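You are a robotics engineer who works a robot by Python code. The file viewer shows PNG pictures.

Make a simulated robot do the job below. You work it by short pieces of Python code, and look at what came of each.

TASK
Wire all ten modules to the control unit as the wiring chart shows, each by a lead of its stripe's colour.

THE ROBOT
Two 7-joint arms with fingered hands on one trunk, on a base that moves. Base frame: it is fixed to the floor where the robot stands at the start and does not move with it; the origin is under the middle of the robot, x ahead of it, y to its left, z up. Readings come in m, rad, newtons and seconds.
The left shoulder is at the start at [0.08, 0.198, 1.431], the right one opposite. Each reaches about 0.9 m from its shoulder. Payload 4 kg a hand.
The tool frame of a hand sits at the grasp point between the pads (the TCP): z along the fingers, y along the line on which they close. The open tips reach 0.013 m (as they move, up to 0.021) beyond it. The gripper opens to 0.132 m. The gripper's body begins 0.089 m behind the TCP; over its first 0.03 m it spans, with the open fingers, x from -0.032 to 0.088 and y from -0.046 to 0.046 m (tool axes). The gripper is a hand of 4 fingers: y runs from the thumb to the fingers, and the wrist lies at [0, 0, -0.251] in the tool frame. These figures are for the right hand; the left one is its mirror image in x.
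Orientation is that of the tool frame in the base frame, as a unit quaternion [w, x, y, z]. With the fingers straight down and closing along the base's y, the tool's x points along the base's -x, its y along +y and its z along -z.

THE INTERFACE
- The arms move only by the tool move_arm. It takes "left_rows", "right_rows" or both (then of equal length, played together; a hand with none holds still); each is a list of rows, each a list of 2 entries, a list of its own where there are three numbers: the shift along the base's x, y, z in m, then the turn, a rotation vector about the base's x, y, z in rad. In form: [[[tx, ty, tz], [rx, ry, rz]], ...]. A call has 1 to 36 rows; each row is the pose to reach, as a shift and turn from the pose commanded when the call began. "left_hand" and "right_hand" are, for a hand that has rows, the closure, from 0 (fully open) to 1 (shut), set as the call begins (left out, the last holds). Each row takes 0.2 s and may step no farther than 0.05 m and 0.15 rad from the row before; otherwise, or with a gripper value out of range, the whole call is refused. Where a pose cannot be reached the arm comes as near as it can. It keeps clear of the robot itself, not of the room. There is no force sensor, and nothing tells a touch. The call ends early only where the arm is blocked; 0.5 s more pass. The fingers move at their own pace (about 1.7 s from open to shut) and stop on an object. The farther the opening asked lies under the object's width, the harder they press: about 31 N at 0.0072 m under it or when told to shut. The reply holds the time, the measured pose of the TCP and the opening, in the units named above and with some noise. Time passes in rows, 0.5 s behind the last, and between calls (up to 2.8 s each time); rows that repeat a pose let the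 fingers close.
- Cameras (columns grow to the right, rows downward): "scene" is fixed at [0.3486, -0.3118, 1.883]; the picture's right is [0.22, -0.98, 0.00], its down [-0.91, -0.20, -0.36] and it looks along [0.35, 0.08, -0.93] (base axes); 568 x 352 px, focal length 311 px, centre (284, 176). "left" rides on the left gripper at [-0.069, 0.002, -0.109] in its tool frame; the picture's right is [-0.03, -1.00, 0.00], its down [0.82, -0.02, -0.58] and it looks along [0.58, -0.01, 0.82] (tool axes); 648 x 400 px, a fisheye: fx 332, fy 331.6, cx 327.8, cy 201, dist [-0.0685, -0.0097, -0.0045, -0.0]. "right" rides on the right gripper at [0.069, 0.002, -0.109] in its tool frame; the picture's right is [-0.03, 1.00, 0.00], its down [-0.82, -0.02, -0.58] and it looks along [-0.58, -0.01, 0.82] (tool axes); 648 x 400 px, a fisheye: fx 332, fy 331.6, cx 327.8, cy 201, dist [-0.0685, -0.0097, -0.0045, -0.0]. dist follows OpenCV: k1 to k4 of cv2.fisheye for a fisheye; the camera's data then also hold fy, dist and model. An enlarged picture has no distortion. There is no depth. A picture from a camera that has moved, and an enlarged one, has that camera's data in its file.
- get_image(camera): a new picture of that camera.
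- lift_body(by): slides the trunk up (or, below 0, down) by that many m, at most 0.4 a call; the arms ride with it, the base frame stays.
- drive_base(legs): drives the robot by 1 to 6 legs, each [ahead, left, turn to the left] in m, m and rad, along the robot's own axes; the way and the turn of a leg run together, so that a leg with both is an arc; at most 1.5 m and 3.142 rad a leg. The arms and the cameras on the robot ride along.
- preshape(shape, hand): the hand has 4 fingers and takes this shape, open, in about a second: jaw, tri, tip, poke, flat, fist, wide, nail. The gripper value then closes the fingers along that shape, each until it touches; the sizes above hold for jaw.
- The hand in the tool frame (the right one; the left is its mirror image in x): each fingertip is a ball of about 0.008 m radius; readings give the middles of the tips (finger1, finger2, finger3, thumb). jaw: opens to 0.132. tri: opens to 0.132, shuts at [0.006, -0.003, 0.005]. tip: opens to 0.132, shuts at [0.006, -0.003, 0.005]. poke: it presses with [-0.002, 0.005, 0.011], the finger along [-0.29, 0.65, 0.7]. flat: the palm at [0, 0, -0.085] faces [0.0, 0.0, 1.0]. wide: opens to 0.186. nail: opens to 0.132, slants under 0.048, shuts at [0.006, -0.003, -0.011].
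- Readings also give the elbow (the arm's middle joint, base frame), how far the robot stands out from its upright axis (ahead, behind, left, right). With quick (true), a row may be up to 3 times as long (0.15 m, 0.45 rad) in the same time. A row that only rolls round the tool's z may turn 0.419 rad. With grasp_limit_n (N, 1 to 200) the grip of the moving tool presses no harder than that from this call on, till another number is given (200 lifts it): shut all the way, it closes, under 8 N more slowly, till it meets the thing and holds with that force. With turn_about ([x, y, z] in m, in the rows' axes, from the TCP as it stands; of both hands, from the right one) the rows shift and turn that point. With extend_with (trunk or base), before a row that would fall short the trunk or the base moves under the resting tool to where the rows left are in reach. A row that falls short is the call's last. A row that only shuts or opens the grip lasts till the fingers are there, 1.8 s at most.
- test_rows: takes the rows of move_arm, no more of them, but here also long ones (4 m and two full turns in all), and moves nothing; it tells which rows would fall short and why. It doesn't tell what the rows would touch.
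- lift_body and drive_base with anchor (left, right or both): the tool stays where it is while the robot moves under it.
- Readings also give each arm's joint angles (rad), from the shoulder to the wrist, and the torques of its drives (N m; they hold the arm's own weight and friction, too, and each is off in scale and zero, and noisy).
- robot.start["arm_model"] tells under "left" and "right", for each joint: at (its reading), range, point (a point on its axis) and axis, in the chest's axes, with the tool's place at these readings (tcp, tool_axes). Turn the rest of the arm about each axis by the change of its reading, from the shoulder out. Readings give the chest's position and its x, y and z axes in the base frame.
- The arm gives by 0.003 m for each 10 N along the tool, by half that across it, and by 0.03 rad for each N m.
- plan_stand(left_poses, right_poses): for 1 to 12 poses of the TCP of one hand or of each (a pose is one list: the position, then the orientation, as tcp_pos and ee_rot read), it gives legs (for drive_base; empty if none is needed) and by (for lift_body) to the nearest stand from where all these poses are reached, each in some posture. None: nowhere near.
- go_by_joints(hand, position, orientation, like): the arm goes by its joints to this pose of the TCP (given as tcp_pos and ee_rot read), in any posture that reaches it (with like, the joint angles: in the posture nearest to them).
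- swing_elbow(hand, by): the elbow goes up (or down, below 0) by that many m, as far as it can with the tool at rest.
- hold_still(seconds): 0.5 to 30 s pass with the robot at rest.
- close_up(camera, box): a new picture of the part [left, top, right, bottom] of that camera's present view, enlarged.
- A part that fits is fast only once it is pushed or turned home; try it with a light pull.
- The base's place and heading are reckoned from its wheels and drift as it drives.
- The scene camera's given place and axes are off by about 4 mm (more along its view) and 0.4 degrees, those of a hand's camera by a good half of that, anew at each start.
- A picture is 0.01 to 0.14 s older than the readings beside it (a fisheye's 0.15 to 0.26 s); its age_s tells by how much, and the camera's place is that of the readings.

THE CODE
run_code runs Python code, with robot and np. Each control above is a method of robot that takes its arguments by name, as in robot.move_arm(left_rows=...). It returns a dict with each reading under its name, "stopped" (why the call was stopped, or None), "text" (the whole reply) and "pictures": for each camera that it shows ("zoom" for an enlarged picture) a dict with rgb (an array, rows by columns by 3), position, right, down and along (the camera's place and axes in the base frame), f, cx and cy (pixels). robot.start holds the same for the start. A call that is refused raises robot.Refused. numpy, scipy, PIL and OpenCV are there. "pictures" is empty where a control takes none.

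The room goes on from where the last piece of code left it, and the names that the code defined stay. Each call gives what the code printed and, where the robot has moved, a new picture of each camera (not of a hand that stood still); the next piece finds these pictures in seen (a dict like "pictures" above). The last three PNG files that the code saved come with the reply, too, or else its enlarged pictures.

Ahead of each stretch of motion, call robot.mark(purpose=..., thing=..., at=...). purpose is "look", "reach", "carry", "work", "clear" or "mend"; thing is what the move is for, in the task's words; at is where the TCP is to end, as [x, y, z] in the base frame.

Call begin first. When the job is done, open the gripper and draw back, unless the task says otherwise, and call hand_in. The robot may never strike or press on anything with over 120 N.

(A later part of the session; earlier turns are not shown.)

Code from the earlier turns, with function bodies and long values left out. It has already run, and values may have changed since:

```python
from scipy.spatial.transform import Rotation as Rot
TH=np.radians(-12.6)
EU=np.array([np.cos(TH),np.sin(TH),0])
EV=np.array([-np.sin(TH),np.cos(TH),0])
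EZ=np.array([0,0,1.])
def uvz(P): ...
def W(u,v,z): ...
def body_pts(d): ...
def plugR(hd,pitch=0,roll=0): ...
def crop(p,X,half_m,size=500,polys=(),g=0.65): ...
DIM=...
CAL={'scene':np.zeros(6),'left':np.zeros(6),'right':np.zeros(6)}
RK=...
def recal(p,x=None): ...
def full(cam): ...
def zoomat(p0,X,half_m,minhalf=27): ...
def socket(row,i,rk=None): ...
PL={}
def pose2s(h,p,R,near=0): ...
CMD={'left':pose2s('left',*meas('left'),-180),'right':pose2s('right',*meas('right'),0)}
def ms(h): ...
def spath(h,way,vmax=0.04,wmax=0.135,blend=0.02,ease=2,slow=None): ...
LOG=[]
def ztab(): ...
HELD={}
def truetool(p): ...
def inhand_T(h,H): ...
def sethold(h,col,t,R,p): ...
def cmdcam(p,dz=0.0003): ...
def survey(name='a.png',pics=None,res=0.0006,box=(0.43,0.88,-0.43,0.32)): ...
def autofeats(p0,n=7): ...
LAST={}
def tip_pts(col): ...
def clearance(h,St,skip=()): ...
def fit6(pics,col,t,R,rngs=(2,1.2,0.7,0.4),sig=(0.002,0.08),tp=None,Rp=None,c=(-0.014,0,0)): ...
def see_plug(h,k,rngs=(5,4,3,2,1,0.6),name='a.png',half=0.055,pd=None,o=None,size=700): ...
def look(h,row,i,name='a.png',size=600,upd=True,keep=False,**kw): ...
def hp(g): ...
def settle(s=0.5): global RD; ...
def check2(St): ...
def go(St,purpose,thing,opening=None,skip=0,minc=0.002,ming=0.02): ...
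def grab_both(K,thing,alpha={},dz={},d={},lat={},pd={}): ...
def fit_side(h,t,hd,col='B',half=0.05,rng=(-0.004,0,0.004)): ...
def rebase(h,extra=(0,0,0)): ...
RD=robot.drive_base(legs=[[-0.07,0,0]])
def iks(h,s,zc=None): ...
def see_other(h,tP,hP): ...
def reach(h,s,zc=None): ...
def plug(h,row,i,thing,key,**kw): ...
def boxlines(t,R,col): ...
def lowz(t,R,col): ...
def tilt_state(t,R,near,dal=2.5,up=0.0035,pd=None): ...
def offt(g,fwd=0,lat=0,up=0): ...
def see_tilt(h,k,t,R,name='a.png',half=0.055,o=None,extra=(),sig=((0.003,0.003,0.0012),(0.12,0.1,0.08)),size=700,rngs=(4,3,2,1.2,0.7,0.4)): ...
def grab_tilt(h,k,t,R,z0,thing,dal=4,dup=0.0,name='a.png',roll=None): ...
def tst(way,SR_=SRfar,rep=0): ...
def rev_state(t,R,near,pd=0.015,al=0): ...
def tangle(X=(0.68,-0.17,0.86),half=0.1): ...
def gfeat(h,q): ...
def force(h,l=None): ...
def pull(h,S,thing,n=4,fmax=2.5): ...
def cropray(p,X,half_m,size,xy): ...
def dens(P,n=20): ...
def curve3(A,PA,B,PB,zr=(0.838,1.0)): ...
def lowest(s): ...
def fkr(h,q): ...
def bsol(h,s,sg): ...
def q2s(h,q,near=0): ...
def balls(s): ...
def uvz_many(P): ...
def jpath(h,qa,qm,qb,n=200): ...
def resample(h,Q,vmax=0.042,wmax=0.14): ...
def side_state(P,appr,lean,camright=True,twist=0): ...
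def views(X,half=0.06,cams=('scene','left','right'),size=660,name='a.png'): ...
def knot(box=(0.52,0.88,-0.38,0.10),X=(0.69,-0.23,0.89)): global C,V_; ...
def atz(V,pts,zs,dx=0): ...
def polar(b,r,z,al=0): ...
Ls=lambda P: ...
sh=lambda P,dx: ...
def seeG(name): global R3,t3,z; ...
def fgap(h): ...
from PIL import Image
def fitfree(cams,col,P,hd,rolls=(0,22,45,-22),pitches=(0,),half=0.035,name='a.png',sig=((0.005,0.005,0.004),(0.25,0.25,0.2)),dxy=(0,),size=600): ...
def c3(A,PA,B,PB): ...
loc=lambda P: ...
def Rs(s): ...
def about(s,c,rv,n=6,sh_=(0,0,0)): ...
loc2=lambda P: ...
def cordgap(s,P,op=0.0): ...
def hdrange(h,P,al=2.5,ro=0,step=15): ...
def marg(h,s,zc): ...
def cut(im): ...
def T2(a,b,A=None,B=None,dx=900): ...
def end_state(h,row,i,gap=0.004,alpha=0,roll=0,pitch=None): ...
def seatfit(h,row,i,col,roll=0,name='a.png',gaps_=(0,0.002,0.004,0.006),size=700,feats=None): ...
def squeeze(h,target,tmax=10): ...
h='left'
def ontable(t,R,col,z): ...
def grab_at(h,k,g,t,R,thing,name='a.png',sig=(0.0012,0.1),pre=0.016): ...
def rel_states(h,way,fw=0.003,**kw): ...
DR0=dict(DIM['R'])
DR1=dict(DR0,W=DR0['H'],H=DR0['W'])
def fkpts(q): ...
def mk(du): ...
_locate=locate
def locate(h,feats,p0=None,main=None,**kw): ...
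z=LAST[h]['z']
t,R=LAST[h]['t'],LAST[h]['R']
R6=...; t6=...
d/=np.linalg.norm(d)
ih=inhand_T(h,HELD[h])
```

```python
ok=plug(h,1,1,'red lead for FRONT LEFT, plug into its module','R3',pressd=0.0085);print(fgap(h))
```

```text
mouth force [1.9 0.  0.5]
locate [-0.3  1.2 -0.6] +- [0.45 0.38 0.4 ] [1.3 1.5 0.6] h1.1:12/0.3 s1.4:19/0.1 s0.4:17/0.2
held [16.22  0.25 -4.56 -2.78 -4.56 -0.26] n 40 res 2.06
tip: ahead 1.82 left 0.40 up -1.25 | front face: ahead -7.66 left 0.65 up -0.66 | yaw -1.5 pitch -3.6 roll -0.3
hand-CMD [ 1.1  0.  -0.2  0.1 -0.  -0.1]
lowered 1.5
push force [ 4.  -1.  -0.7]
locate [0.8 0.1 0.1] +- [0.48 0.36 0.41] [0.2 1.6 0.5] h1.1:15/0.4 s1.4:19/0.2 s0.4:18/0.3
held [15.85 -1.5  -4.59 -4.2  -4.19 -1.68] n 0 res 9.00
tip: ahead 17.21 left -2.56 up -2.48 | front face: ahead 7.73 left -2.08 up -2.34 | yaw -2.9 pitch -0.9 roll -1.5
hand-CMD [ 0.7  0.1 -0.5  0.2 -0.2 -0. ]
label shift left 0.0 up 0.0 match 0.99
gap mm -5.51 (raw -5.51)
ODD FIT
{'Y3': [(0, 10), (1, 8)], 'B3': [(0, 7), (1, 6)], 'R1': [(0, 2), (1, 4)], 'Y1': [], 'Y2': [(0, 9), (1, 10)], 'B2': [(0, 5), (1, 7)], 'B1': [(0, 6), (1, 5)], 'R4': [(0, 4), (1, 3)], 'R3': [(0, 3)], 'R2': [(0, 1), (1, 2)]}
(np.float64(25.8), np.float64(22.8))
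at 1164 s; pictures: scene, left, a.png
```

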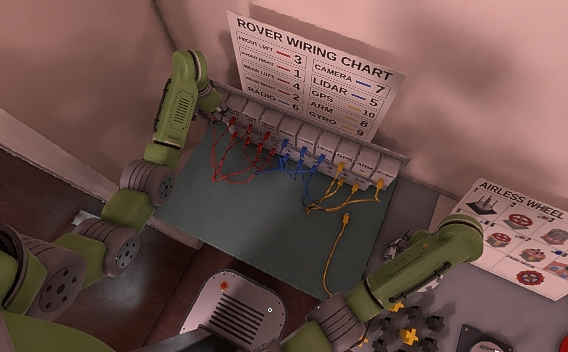

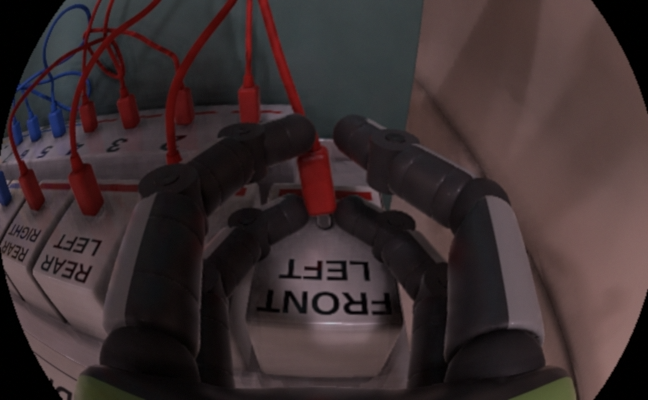

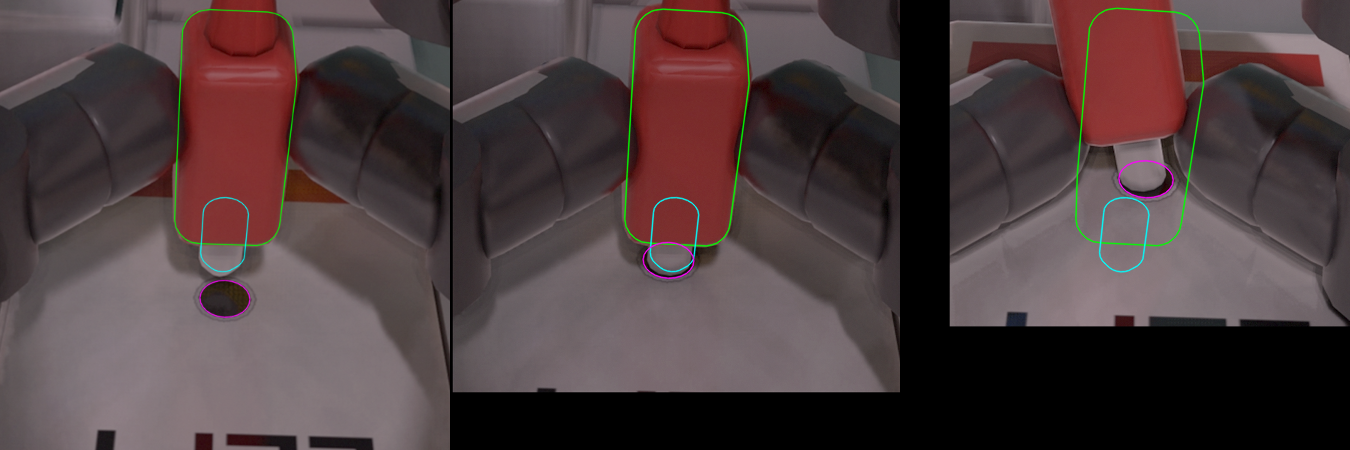

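```python
DIM['R']=DR1
p0=full(h);x,V=locate(h,[(1,1)]+[f for f in autofeats(p0) if f!=(1,1)],p0);X=socket(1,1)-0.022*EU;z=zoomat(p0,X,0.035);recal(z,CAL[h]+x)
res=[]
for yaw in(6,12):
  for pit in(0,-10,-20,10):
    R=plugR(TH+np.radians(yaw),np.radians(pit),0);t=socket(1,1)+0.001*EU-0.0095*R[:,0]
    res.append(fit6([z],'R',t,R,(3,2,1.2,0.7,0.4),(0.0012,0.15)))
t6,R6,n,e,sd=max(res,key=lambda o:o[2]);print(n,e,(uvz(t6-socket(1,1))*1000).round(1),(uvz(t6+0.0095*R6[:,0]-socket(1,1))*1000).round(1),Rot.from_matrix(plugR(TH).T@R6).as_euler('ZYX',degrees=True).round(1))
tp=pose2s(h,*truetool(z),0);print('pinch rel. face mm',((tp[:3]-uvz(t6))*1000).round(1),tp[3:].round(1),CMD[h])
Image.fromarray(crop(z,X,0.035,1000,[(t6+body_pts(DIM['R'])@R6.T,(0,255,0),True),(t6+tip_pts('R')@R6.T,(0,255,255),True)])).save('a.png')
print(np.round(np.array(LOG[-1]['left_fingertips'])*1000,1))
o=views((0.82,0.228,0.99),0.04,cams=('scene',),size=700,name='b.png')
```

```text
locate [ 1.   0.3 -0.1] +- [0.35 0.34 0.35] [-0.4  1.8  0. ] s1.1:20/0.4 s1.4:19/0.2 s0.4:18/0.3
48 1.1467451490462695 [-7.5 -2.  -2.2] [ 1.7 -0.2 -0.5] [ 10.6 -10.6  -5.8]
pinch rel. face mm [-0.8  1.   3.3] [ 1.5  3.3 -0.1] [ 0.8323  0.2274  0.9919  1.3483  3.5    -0.0227]
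[[-18.5  11.9   5.7]
 [ 18.3  13.3   6. ]
 [ 18.8 -12.5   6.1]
 [-19.  -10.9   4.6]]
at 1164 s; pictures: a.png, b.png
```

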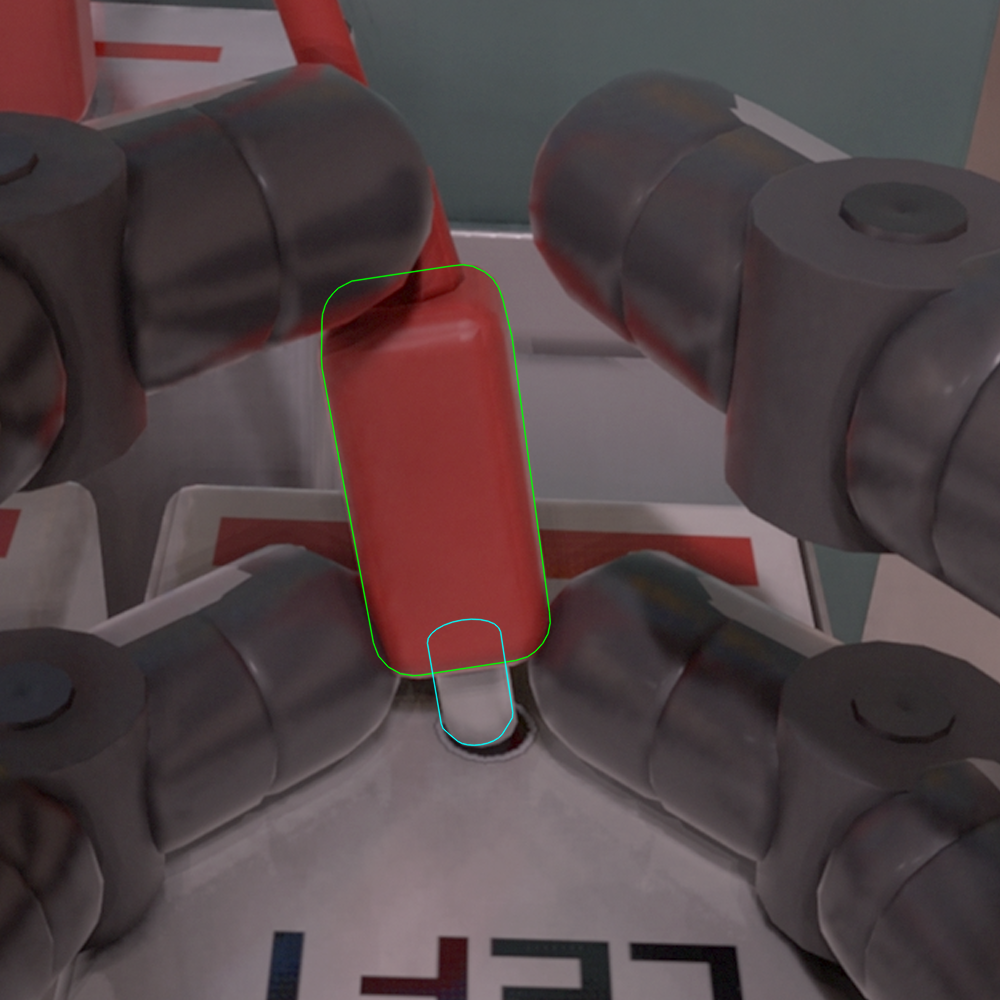

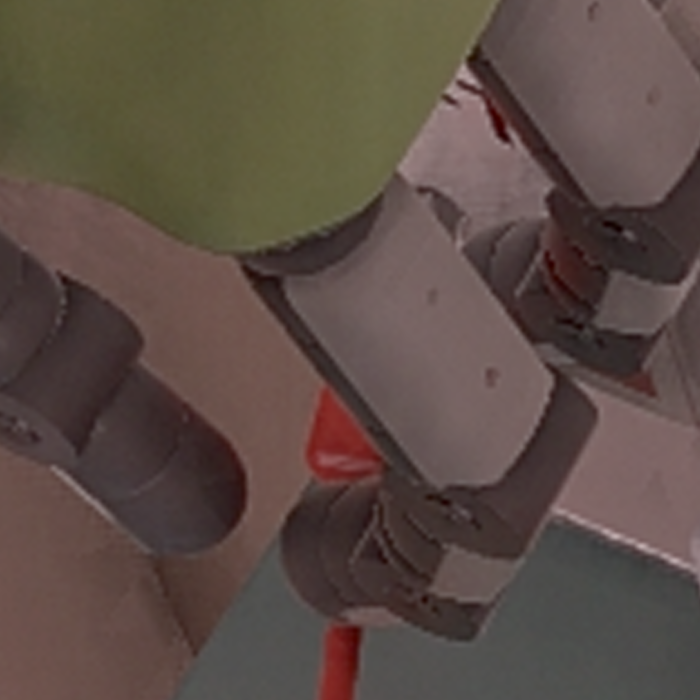

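```python
c=CMD[h].copy();e=np.array([0.79,0.238,0.8512,1.3,-5,0])
S=spath(h,[c+[-0.016,0,0,0,0,0],(0.797,0.234,0.965,1.3,2,0),(0.788,0.238,0.90,1.3,-3,0),e+[0,0,0.012,0,0,0],e],vmax=0.014,blend=0.008,slow=(0.008,0.004))
print(len(S),clearance(h,S[3:]))
ok=go({h:S},'mend','red lead for FRONT LEFT, plug laid down for a new pinch',skip=3);print(force(h),fgap(h))
o=views((0.775,0.236,0.848),0.045,cams=('left',),size=800)
```

```text
14 (0.0045, (0, 1), 10, 12)
left t=1167.5 [0.7908 0.2373 0.8535] [ 1.6 -4.9 -0.1] err mm [ 0.8 -0.7  2.3] deg [ 0.3  0.1 -0.1] w=6.7 q [0.18 0.52 0.32 0.72 2.46 2.02 0.74]
[ 1.7  0.5 -3.3] (np.float64(24.4), np.float64(22.8))
at 1167 s; pictures: scene, left, a.png
```

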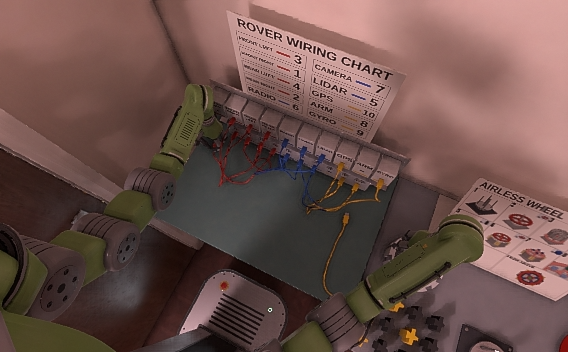

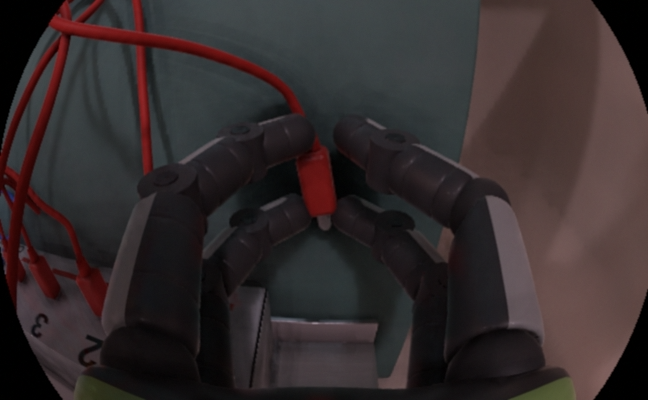

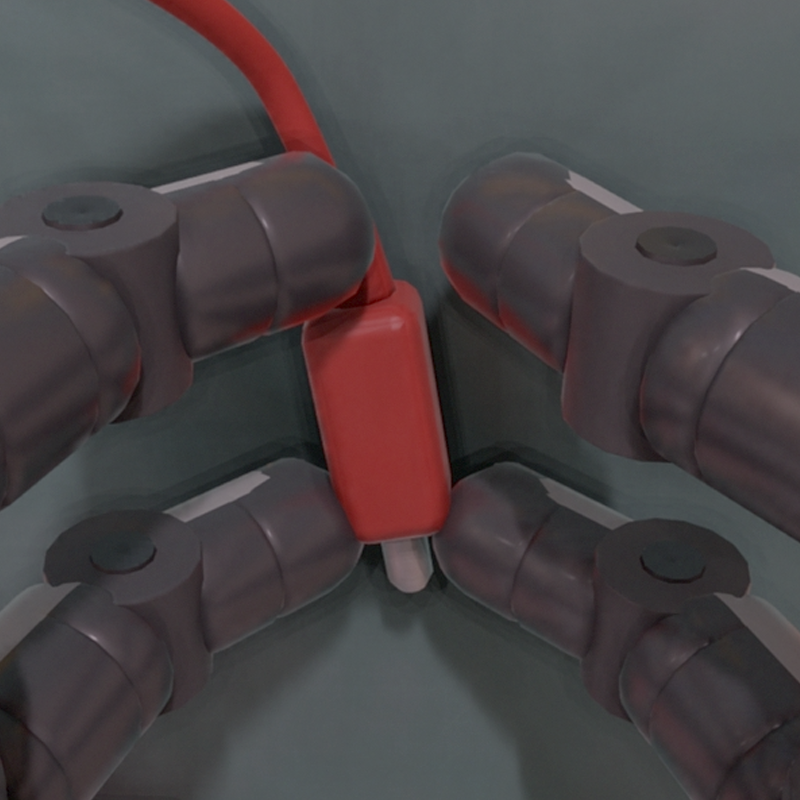

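```python
c=CMD[h].copy();pre=np.array([0.772,0.234,0.88,10,0,0])
S=np.r_[[c+[0,0,0.002,0,0,0]]*2,spath(h,[c+[0,0,0.018,0,1,0],pre],vmax=0.016,blend=0.006)]
ok=go({h:S},'mend','red lead for FRONT LEFT, new pinch',{h:0.0225},skip=0);settle()
PL['R3b']=(W(0.79,0.238,ztab()+0.0065),plugR(TH+np.radians(11)))
for D_ in(DR0,DR1):
    DIM['R']=D_;o=see_plug(h,'R3b',name='a.png' if D_ is DR0 else 'b.png')
```

```text
left t=1169.3 [0.7721 0.2328 0.8799] [10.1  0.1 -0.1] err mm [ 0.1 -1.2 -0.1] deg [ 0.1  0.1 -0.1] w=22.8 q [0.18 0.27 0.5  0.97 2.4  2.15 0.82]
R3b left [0.7777 0.243 ] hd 35.0 moved [-12.3   5. ] n 40 res 0.20 | free dz -1.1 ypr [-0.4  9.3 -4.6] 56
R3b left [0.7773 0.2433] hd 37.0 moved [-0.4  0.3] n 46 res 0.20 | free dz 0.1 ypr [-0.3  4.4 -3.6] 53
at 1170 s; pictures: scene, left, a.png, b.png
```

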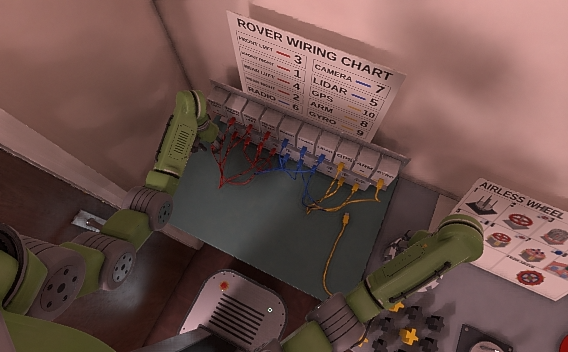

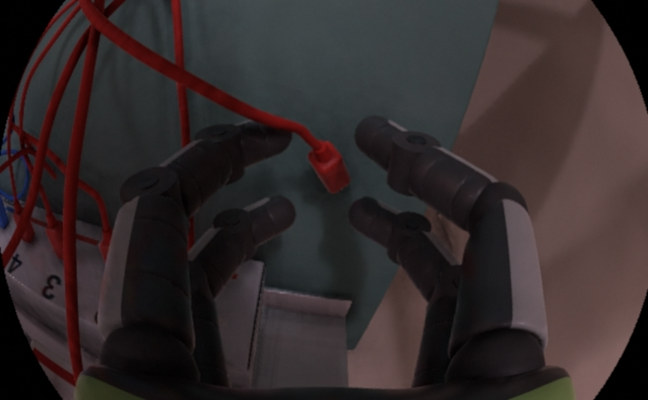

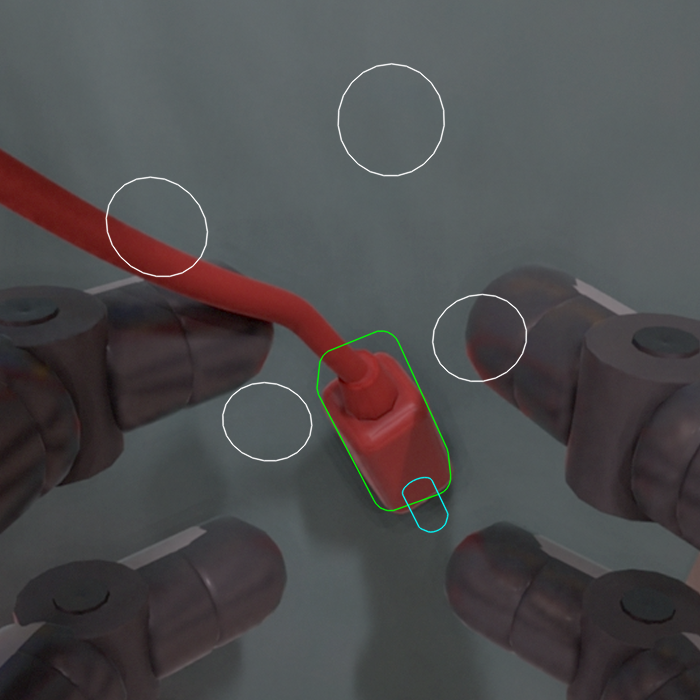

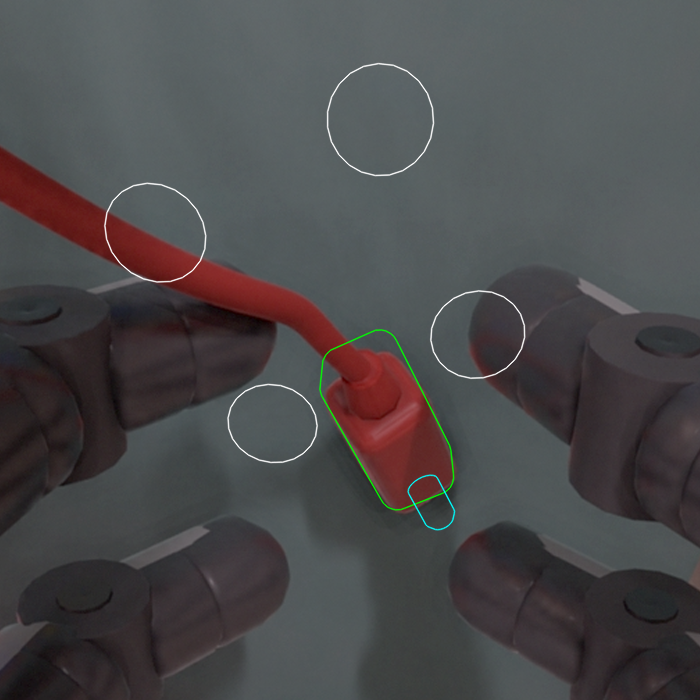

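```python
t,R=fitfree(['left'],'R',(0.772,0.238,0.856),33,rolls=(0,25,-25),pitches=(-25,-40),dxy=(0,),name='a.png',sig=((0.004,0.004,0.003),(0.25,0.25,0.2)),half=0.045,size=800)
p0=cmdcam(full(h));t=ontable(t,R,'R',p0);print(uvz(t).round(4),'boot end',uvz(t-0.0365*R[:,0]).round(4))
o=views((0.75,0.21,0.87),0.07,cams=('scene',),size=800,name='b.png')
```

```text
face [0.7762 0.2411 0.8455] ypr [ 27.4  30.2 -23.5] n 91 0.31 low -0.6
[0.7758 0.241  0.8461] boot end [0.7478 0.2265 0.8644]
at 1170 s; pictures: a.png, b.png
```

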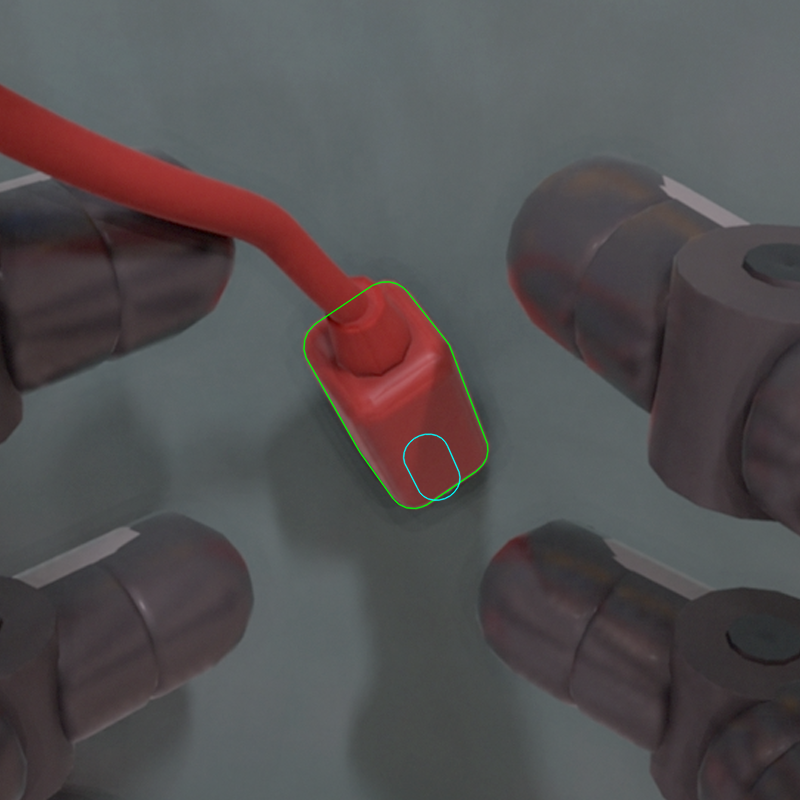

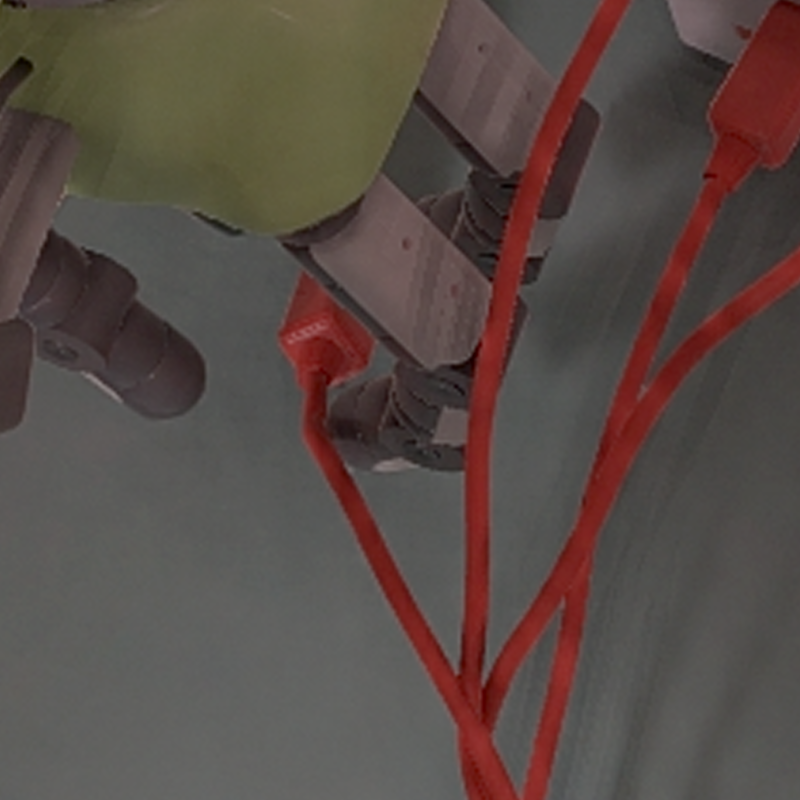

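```python
g=tilt_state(t,R,10,dal=20,up=0.0);g[5]=0;print(g,clearance(h,[g]))
print(check2({h:[np.array([0.81,0.228,0.992,0,21,0])]}).split('\n')[0],clearance(h,[np.array([0.83,0.228,0.992,0,21,0])]))
pre=offt(g,0,0,0.014)
ok=go({h:spath(h,[pre],vmax=0.012)},'mend','red lead for FRONT LEFT, new pinch');settle()
t,R,z=see_tilt(h,'R3b',t,R,half=0.045,sig=((0.003,0.003,0.002),(0.2,0.15,0.15)))
```

```text
[  0.7605   0.233    0.8562  27.3946 -10.1985   0.    ] (0.013, (0, 1), 0, 12)
every row is in reach (0.0039, 'rack', 0, 0)
left t=1171.3 [0.7634 0.2342 0.871 ] [ 28.  -10.2   0.1] err mm [0.7 0.  1.1] deg [0.6 0.  0.1] w=22.8 q [0.2  0.46 0.39 0.78 2.38 2.25 1.06]
R3b [0.7761 0.2402 0.8461] ypr [ 29.9  32.6 -19.5] n 90 0.44 moved [ 0.3 -0.7 -0. ] low -0.2 sd [0.5 0.2 1.2] [1.2 1.1 0.5]
at 1172 s; pictures: scene, left, a.png
```

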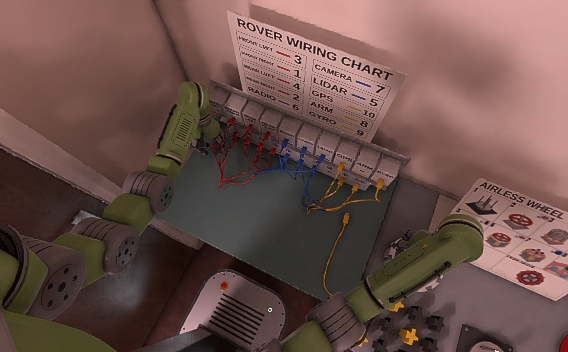

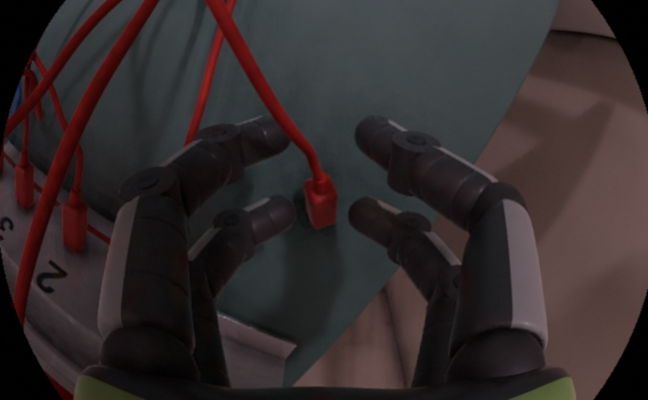

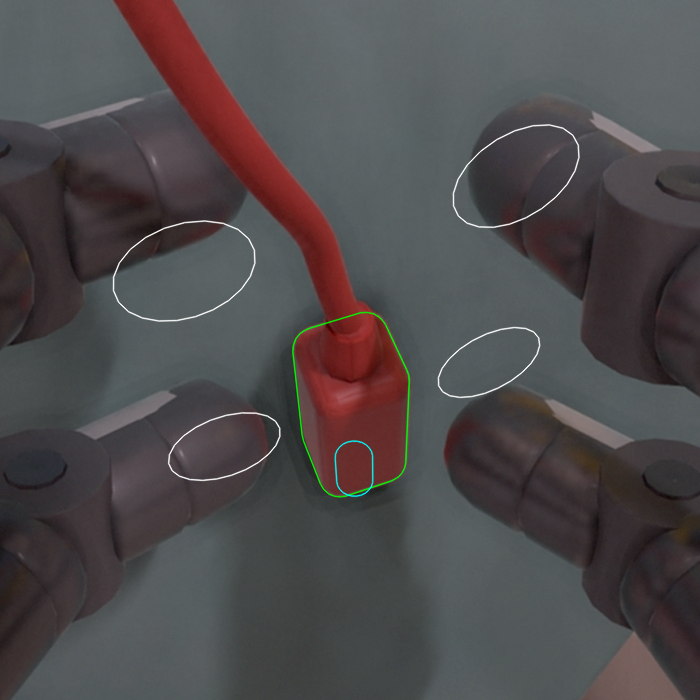

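```python
g=tilt_state(t,R,10,dal=22,up=0.0);g[5]=-3;g[2]-=0.0008;print(g,clearance(h,[g]))
ok=grab_at(h,'R3b',g,t,R,'red lead for FRONT LEFT, new pinch',pre=0.007,sig=(0.0015,(0.3,0.12,0.12)))
```

```text
[  0.7615   0.2318   0.8561  29.9261 -10.6485  -3.    ] (0.0149, (0, 1), 0, 12)
landing force [ 0.1 -0.4 -0.3]
[-0.5 -0.3 -0.1] (np.float64(21.7), np.float64(10.6)) [  3.7  10.6 -11.1  -6.9]
first [ 18.22  -0.    -4.94   2.35 -24.15  -3.29] 78 low 1.7
held [ 18.03  -0.01  -4.76   2.35 -24.32  -3.29] n 78 res 0.44
at 1174 s; pictures: scene, left, a.png
```

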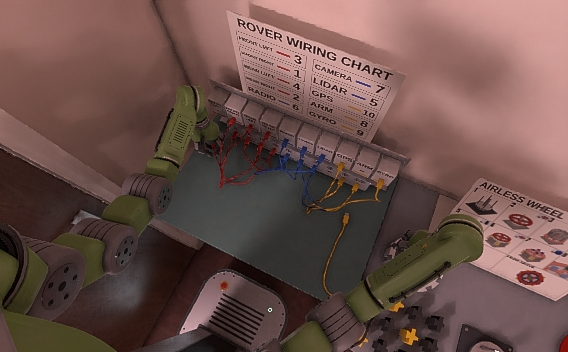

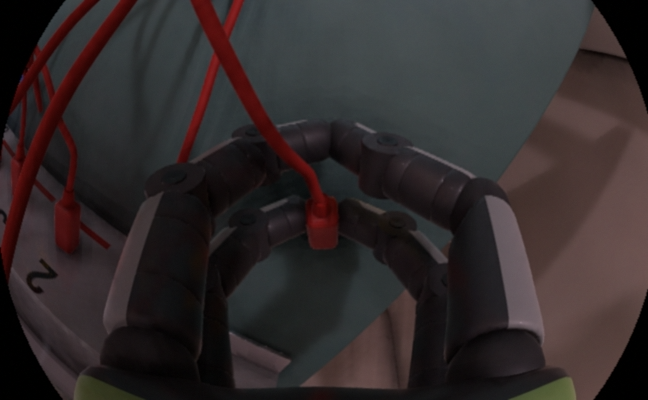

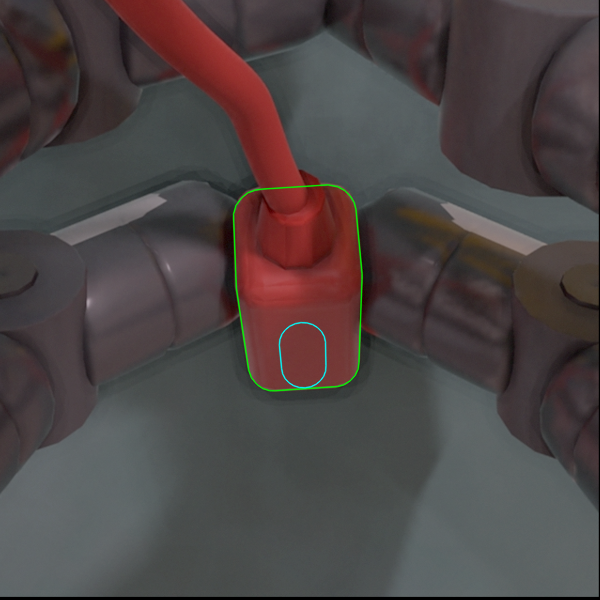

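```python
c=CMD[h].copy();s=end_state(h,1,1,gap=0.010,pitch=0.5);print(s.round(4))
S=spath(h,[c+[0,0,0.025,-2,2,0],(0.762,0.232,0.94,14,8,-1),s+[-0.02,0.002,0.002,0,0,0],s],vmax=0.025,blend=0.012,slow=(0.008,0.004))
print(len(S),clearance(h,S))
ok=go({h:S},'carry','red lead for FRONT LEFT, to its module')
if ok:
    settle();print(force(h),fgap(h),LOG[-1]['left_width']);a,f,e=look(h,1,1)
```

```text
[ 0.8044  0.2291  0.9873 -2.3792 24.797   1.0806]
11 (0.0145, (1, 2), 10, 10)
left t=1177.0 [0.8044 0.2281 0.9875] [-1.7 24.6  0.8] err mm [-0.  -1.1  0.1] deg [ 0.7 -0.2 -0.3] w=9.5 q [0.21 0.03 0.65 1.38 2.57 2.   0.7 ]
[ 1.5  0.2 -1.6] (np.float64(22.9), np.float64(10.1)) 0.0086
locate [ 1.6 -0.2  0.5] +- [0.39 0.22 0.16] [0.6 1.6 2.3] h1.1:17/0.5 s0.1:20/0.1 s1.4:22/0.4 s0.3:18/0.3 s1.5:19/0.2 s0.5:18/0.5
held [ 17.78  -0.27  -5.13   2.16 -24.13  -2.65] n 72 res 0.81
tip: ahead -8.03 left -0.02 up -0.47 | front face: ahead -17.53 left -0.09 up -0.56 | yaw 0.4 pitch 0.5 roll -2.6
hand-CMD [ 1.2 -0.  -0.5  0.6 -0.2 -0.1]
at 1180 s; pictures: scene, left, a.png
```

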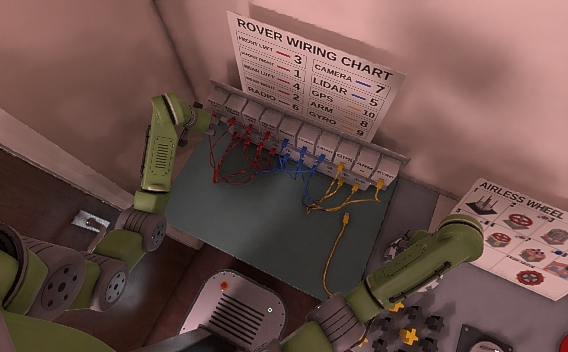

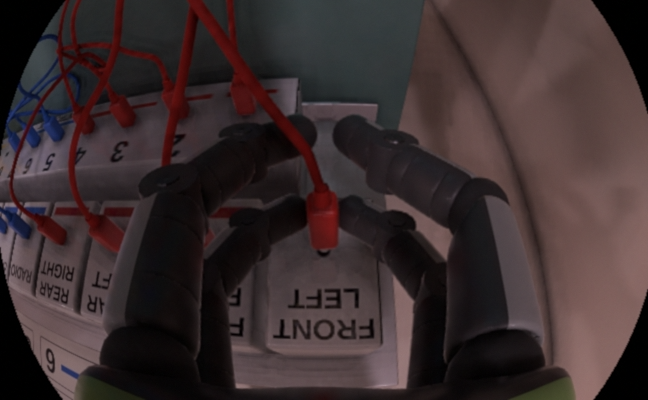

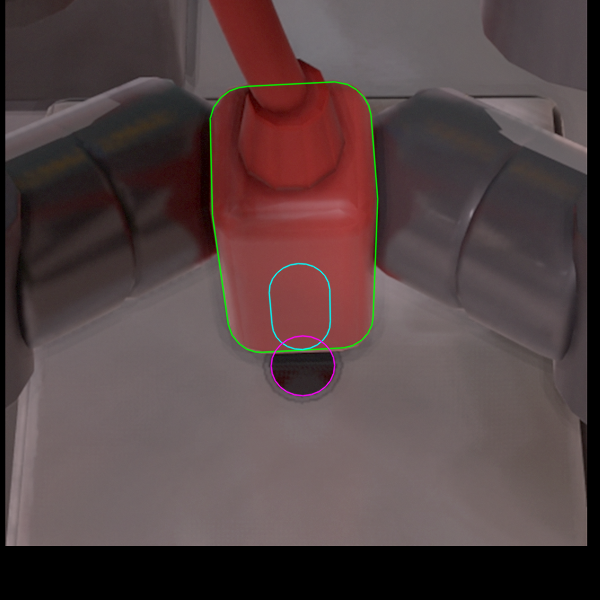

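```python
settle();print(fgap(h),LOG[-1]['left_width'])
src=open('pi3.py').read().replace("a[0]>-0.0075","a[0]>-0.0095");open('pi4.py','w').write(src);exec(compile(src,'pi4.py','exec'),globals())
if fgap(h)[1]>19 and fgap(h)[0]<24:
    ok=plug(h,1,1,'red lead for FRONT LEFT, plug into its module','R3',pressd=0.0085);print(fgap(h))
```

```text
(np.float64(24.1), np.float64(20.2)) 0.0061
at 1181 s; pictures: scene
```

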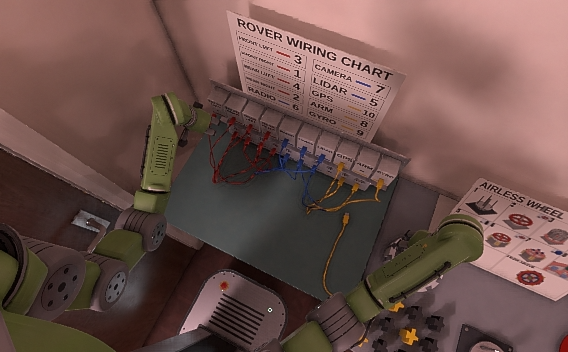

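```python
squeeze(h,23.6,tmax=7);a,f,e=look(h,1,1);print(fgap(h))
```

```text
1182.8 (np.float64(24.1), np.float64(20.2)) 0.0061
1184.4 (np.float64(24.9), np.float64(20.2)) 0.0061
1185.9 (np.float64(23.8), np.float64(20.2)) 0.0057
1187.4 (np.float64(23.4), np.float64(20.2)) 0.0057
locate [ 1.6 -0.   0.4] +- [0.46 0.32 0.2 ] [0.1 1.5 1.8] h1.1:11/0.5 s1.4:22/0.5 s0.3:18/0.3 s1.5:19/0.1 s0.5:18/0.3
held [ 18.07  -0.18  -2.78   1.95 -13.9   -1.62] n 70 res 1.03
tip: ahead -8.86 left 0.08 up 3.48 | front face: ahead -18.19 left 0.05 up 1.71 | yaw 0.2 pitch 10.8 roll -1.5
hand-CMD [ 1.3  0.1 -0.5  0.6 -0.2 -0.1]
(np.float64(23.4), np.float64(20.2))
at 1187 s; pictures: scene, a.png
```

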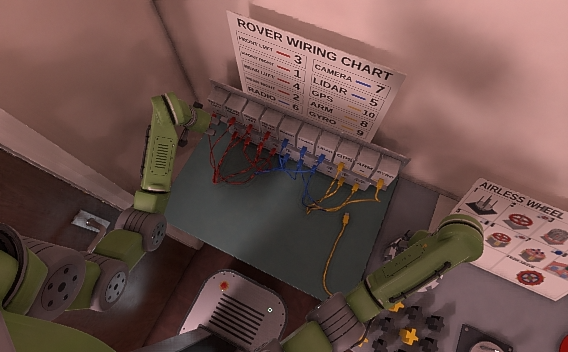

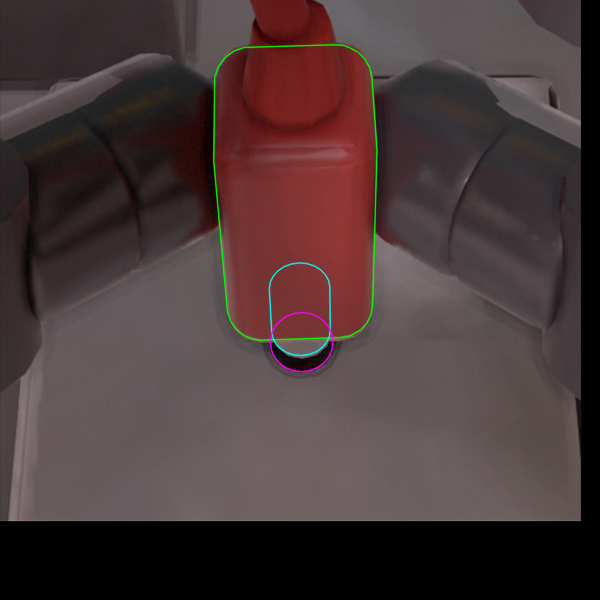

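```python
ok=plug(h,1,1,'red lead for FRONT LEFT, plug into its module','R3',pressd=0.0085);print(fgap(h))
```

```text
left t=1189.3 [0.8097 0.2287 0.9877] [-2.2 14.7  0.8] err mm [ 0.2 -0.4 -0.7] deg [ 0.2 -0.  -0.3] w=6.3 q [0.19 0.17 0.68 1.17 2.41 2.21 0.58]
locate [ 2.1 -0.9  1. ] +- [0.5  0.32 0.23] [ 0.  -0.1  0.9] h1.1:17/0.4 s1.4:22/0.3 s0.3:18/0.3 s1.5:17/0.5 s0.4:18/0.2
held [ 18.44  -0.09  -2.98   1.91 -13.    -1.1 ] n 82 res 0.67
tip: ahead -2.12 left 0.12 up -0.70 | front face: ahead -11.62 left 0.18 up -1.00 | yaw -0.4 pitch 1.8 roll -0.7
hand-CMD [ 1.8  0.3 -1.1  0.2 -0.  -0.2]
mouth force [ 2.6 -0.8  0.2]
locate [0.9 0.4 0.2] +- [0.61 0.63 0.49] [ 0.  -0.5  0.5] s1.4:22/0.2 s0.3:17/0.2 s0.4:18/0.2
held [ 18.44   0.1   -3.23   2.34 -12.89  -0.24] n 82 res 0.61
tip: ahead 1.88 left 0.39 up -0.15 | front face: ahead -7.62 left 0.36 up -0.47 | yaw 0.2 pitch 1.9 roll -0.0
hand-CMD [ 0.4  0.4 -0.8  0.3  0.1 -0.2]
lowered 0.0
push force [15.8 -0.2  1.8]
locate [ 0.6 -0.2  0.5] +- [0.75 0.77 0.52] [-1.5 -0.1  0.9] s1.4:20/0.2 s0.4:18/0.1
held [ 17.89   0.07  -3.45   2.14 -12.4   -0.33] n 73 res 0.59
tip: ahead 10.92 left 0.50 up -0.54 | front face: ahead 1.42 left 0.49 up -0.88 | yaw 0.1 pitch 2.1 roll -0.2
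hand-CMD [-6.2  0.7 -1.7  0.4 -0.3 -0.4]
label shift left 0.5 up 0.0 match 0.94
gap mm -0.58 (raw -0.58)
locate [1.4 0.6 0.1] +- [0.75 0.76 0.51] [ 0.2 -1.3  2.3] s1.4:20/0.2 s0.4:18/0.1
held [ 17.47   0.15  -4.12   2.4  -15.    -0.27] n 73 res 0.47
tip: ahead 9.74 left 0.26 up -0.22 | front face: ahead 0.24 left 0.21 up -0.19 | yaw 0.3 pitch -0.2 roll 0.0
hand-CMD [ 3.3  0.3 -0.3  0.4  0.  -0.1]
label shift left 0.1 up -0.2 match 0.94
gap mm -0.25 (raw -0.06)
pull force [-5.6 -0.8  2.1]
SEATED 1 1
{'Y3': [(0, 10), (1, 8)], 'B3': [(0, 7), (1, 6)], 'R1': [(0, 2), (1, 4)], 'Y1': [], 'Y2': [(0, 9), (1, 10)], 'B2': [(0, 5), (1, 7)], 'B1': [(0, 6), (1, 5)], 'R4': [(0, 4), (1, 3)], 'R3': [(0, 3), (1, 1)], 'R2': [(0, 1), (1, 2)]}
(np.float64(23.2), np.float64(20.2))
at 1197 s; pictures: scene, left, a.png
```

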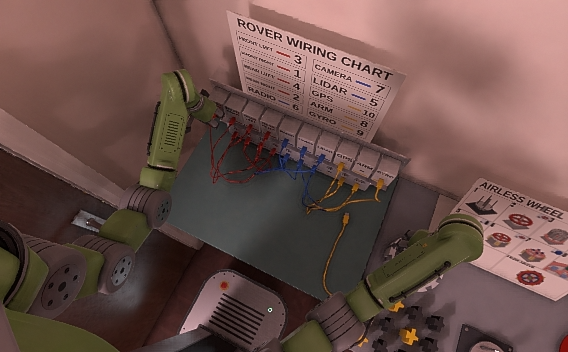

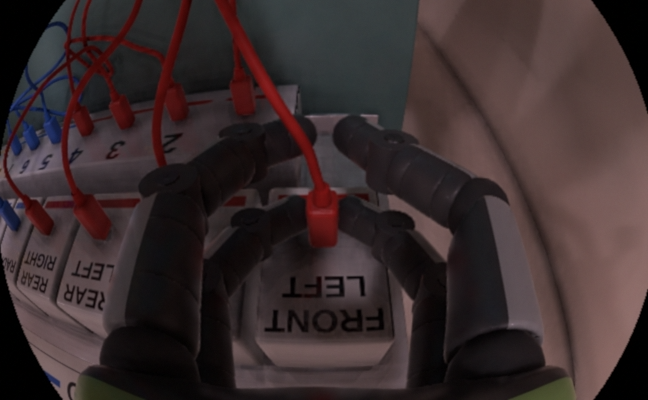

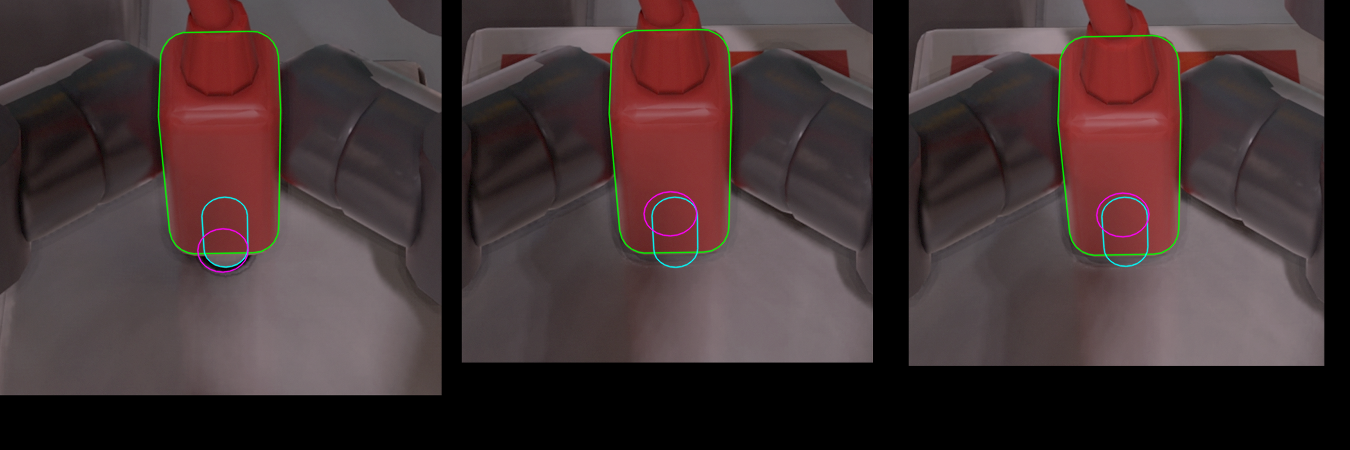

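```python
DIM['R']=DR0
C=survey('a.png',res=0.0004,box=(0.42,0.88,-0.58,0.0))
o=views((0.53,-0.44,0.85),0.05,cams=('scene','right'),size=900,name='b.png')
print(CMD, np.round(RD['right_joint angles'],2))
```

```text
0 R [0.8572 0.1901] 0 n 58 area 235
1 R [0.8467 0.1356] 8 n 17 area 266
2 R [0.8452 0.0813] 8 n 24 area 300
3 R [0.8473 0.029 ] 0 n 16 area 234
4 B [ 0.8578 -0.0257] 0 n 48 area 259
5 B [ 0.8565 -0.0798] 2 n 46 area 243
6 B [ 0.8387 -0.1464] -68 n 27 area 231
7 Y [ 0.8476 -0.2411] -4 n 28 area 222
8 Y [ 0.8473 -0.2951] -8 n 22 area 232
9 Y [ 0.7355 -0.3029] 9 n 48 area 536
{'left': array([ 0.8204,  0.2288,  0.9898, -2.3912, 14.753 ,  1.0806]), 'right': array([  0.68,  -0.5 ,   1.  , -20.  ,   2.5 ,   0.  ])} [0.54 0.04 1.   0.98 2.   2.69 0.24]
at 1197 s; pictures: a.png, b.png
```

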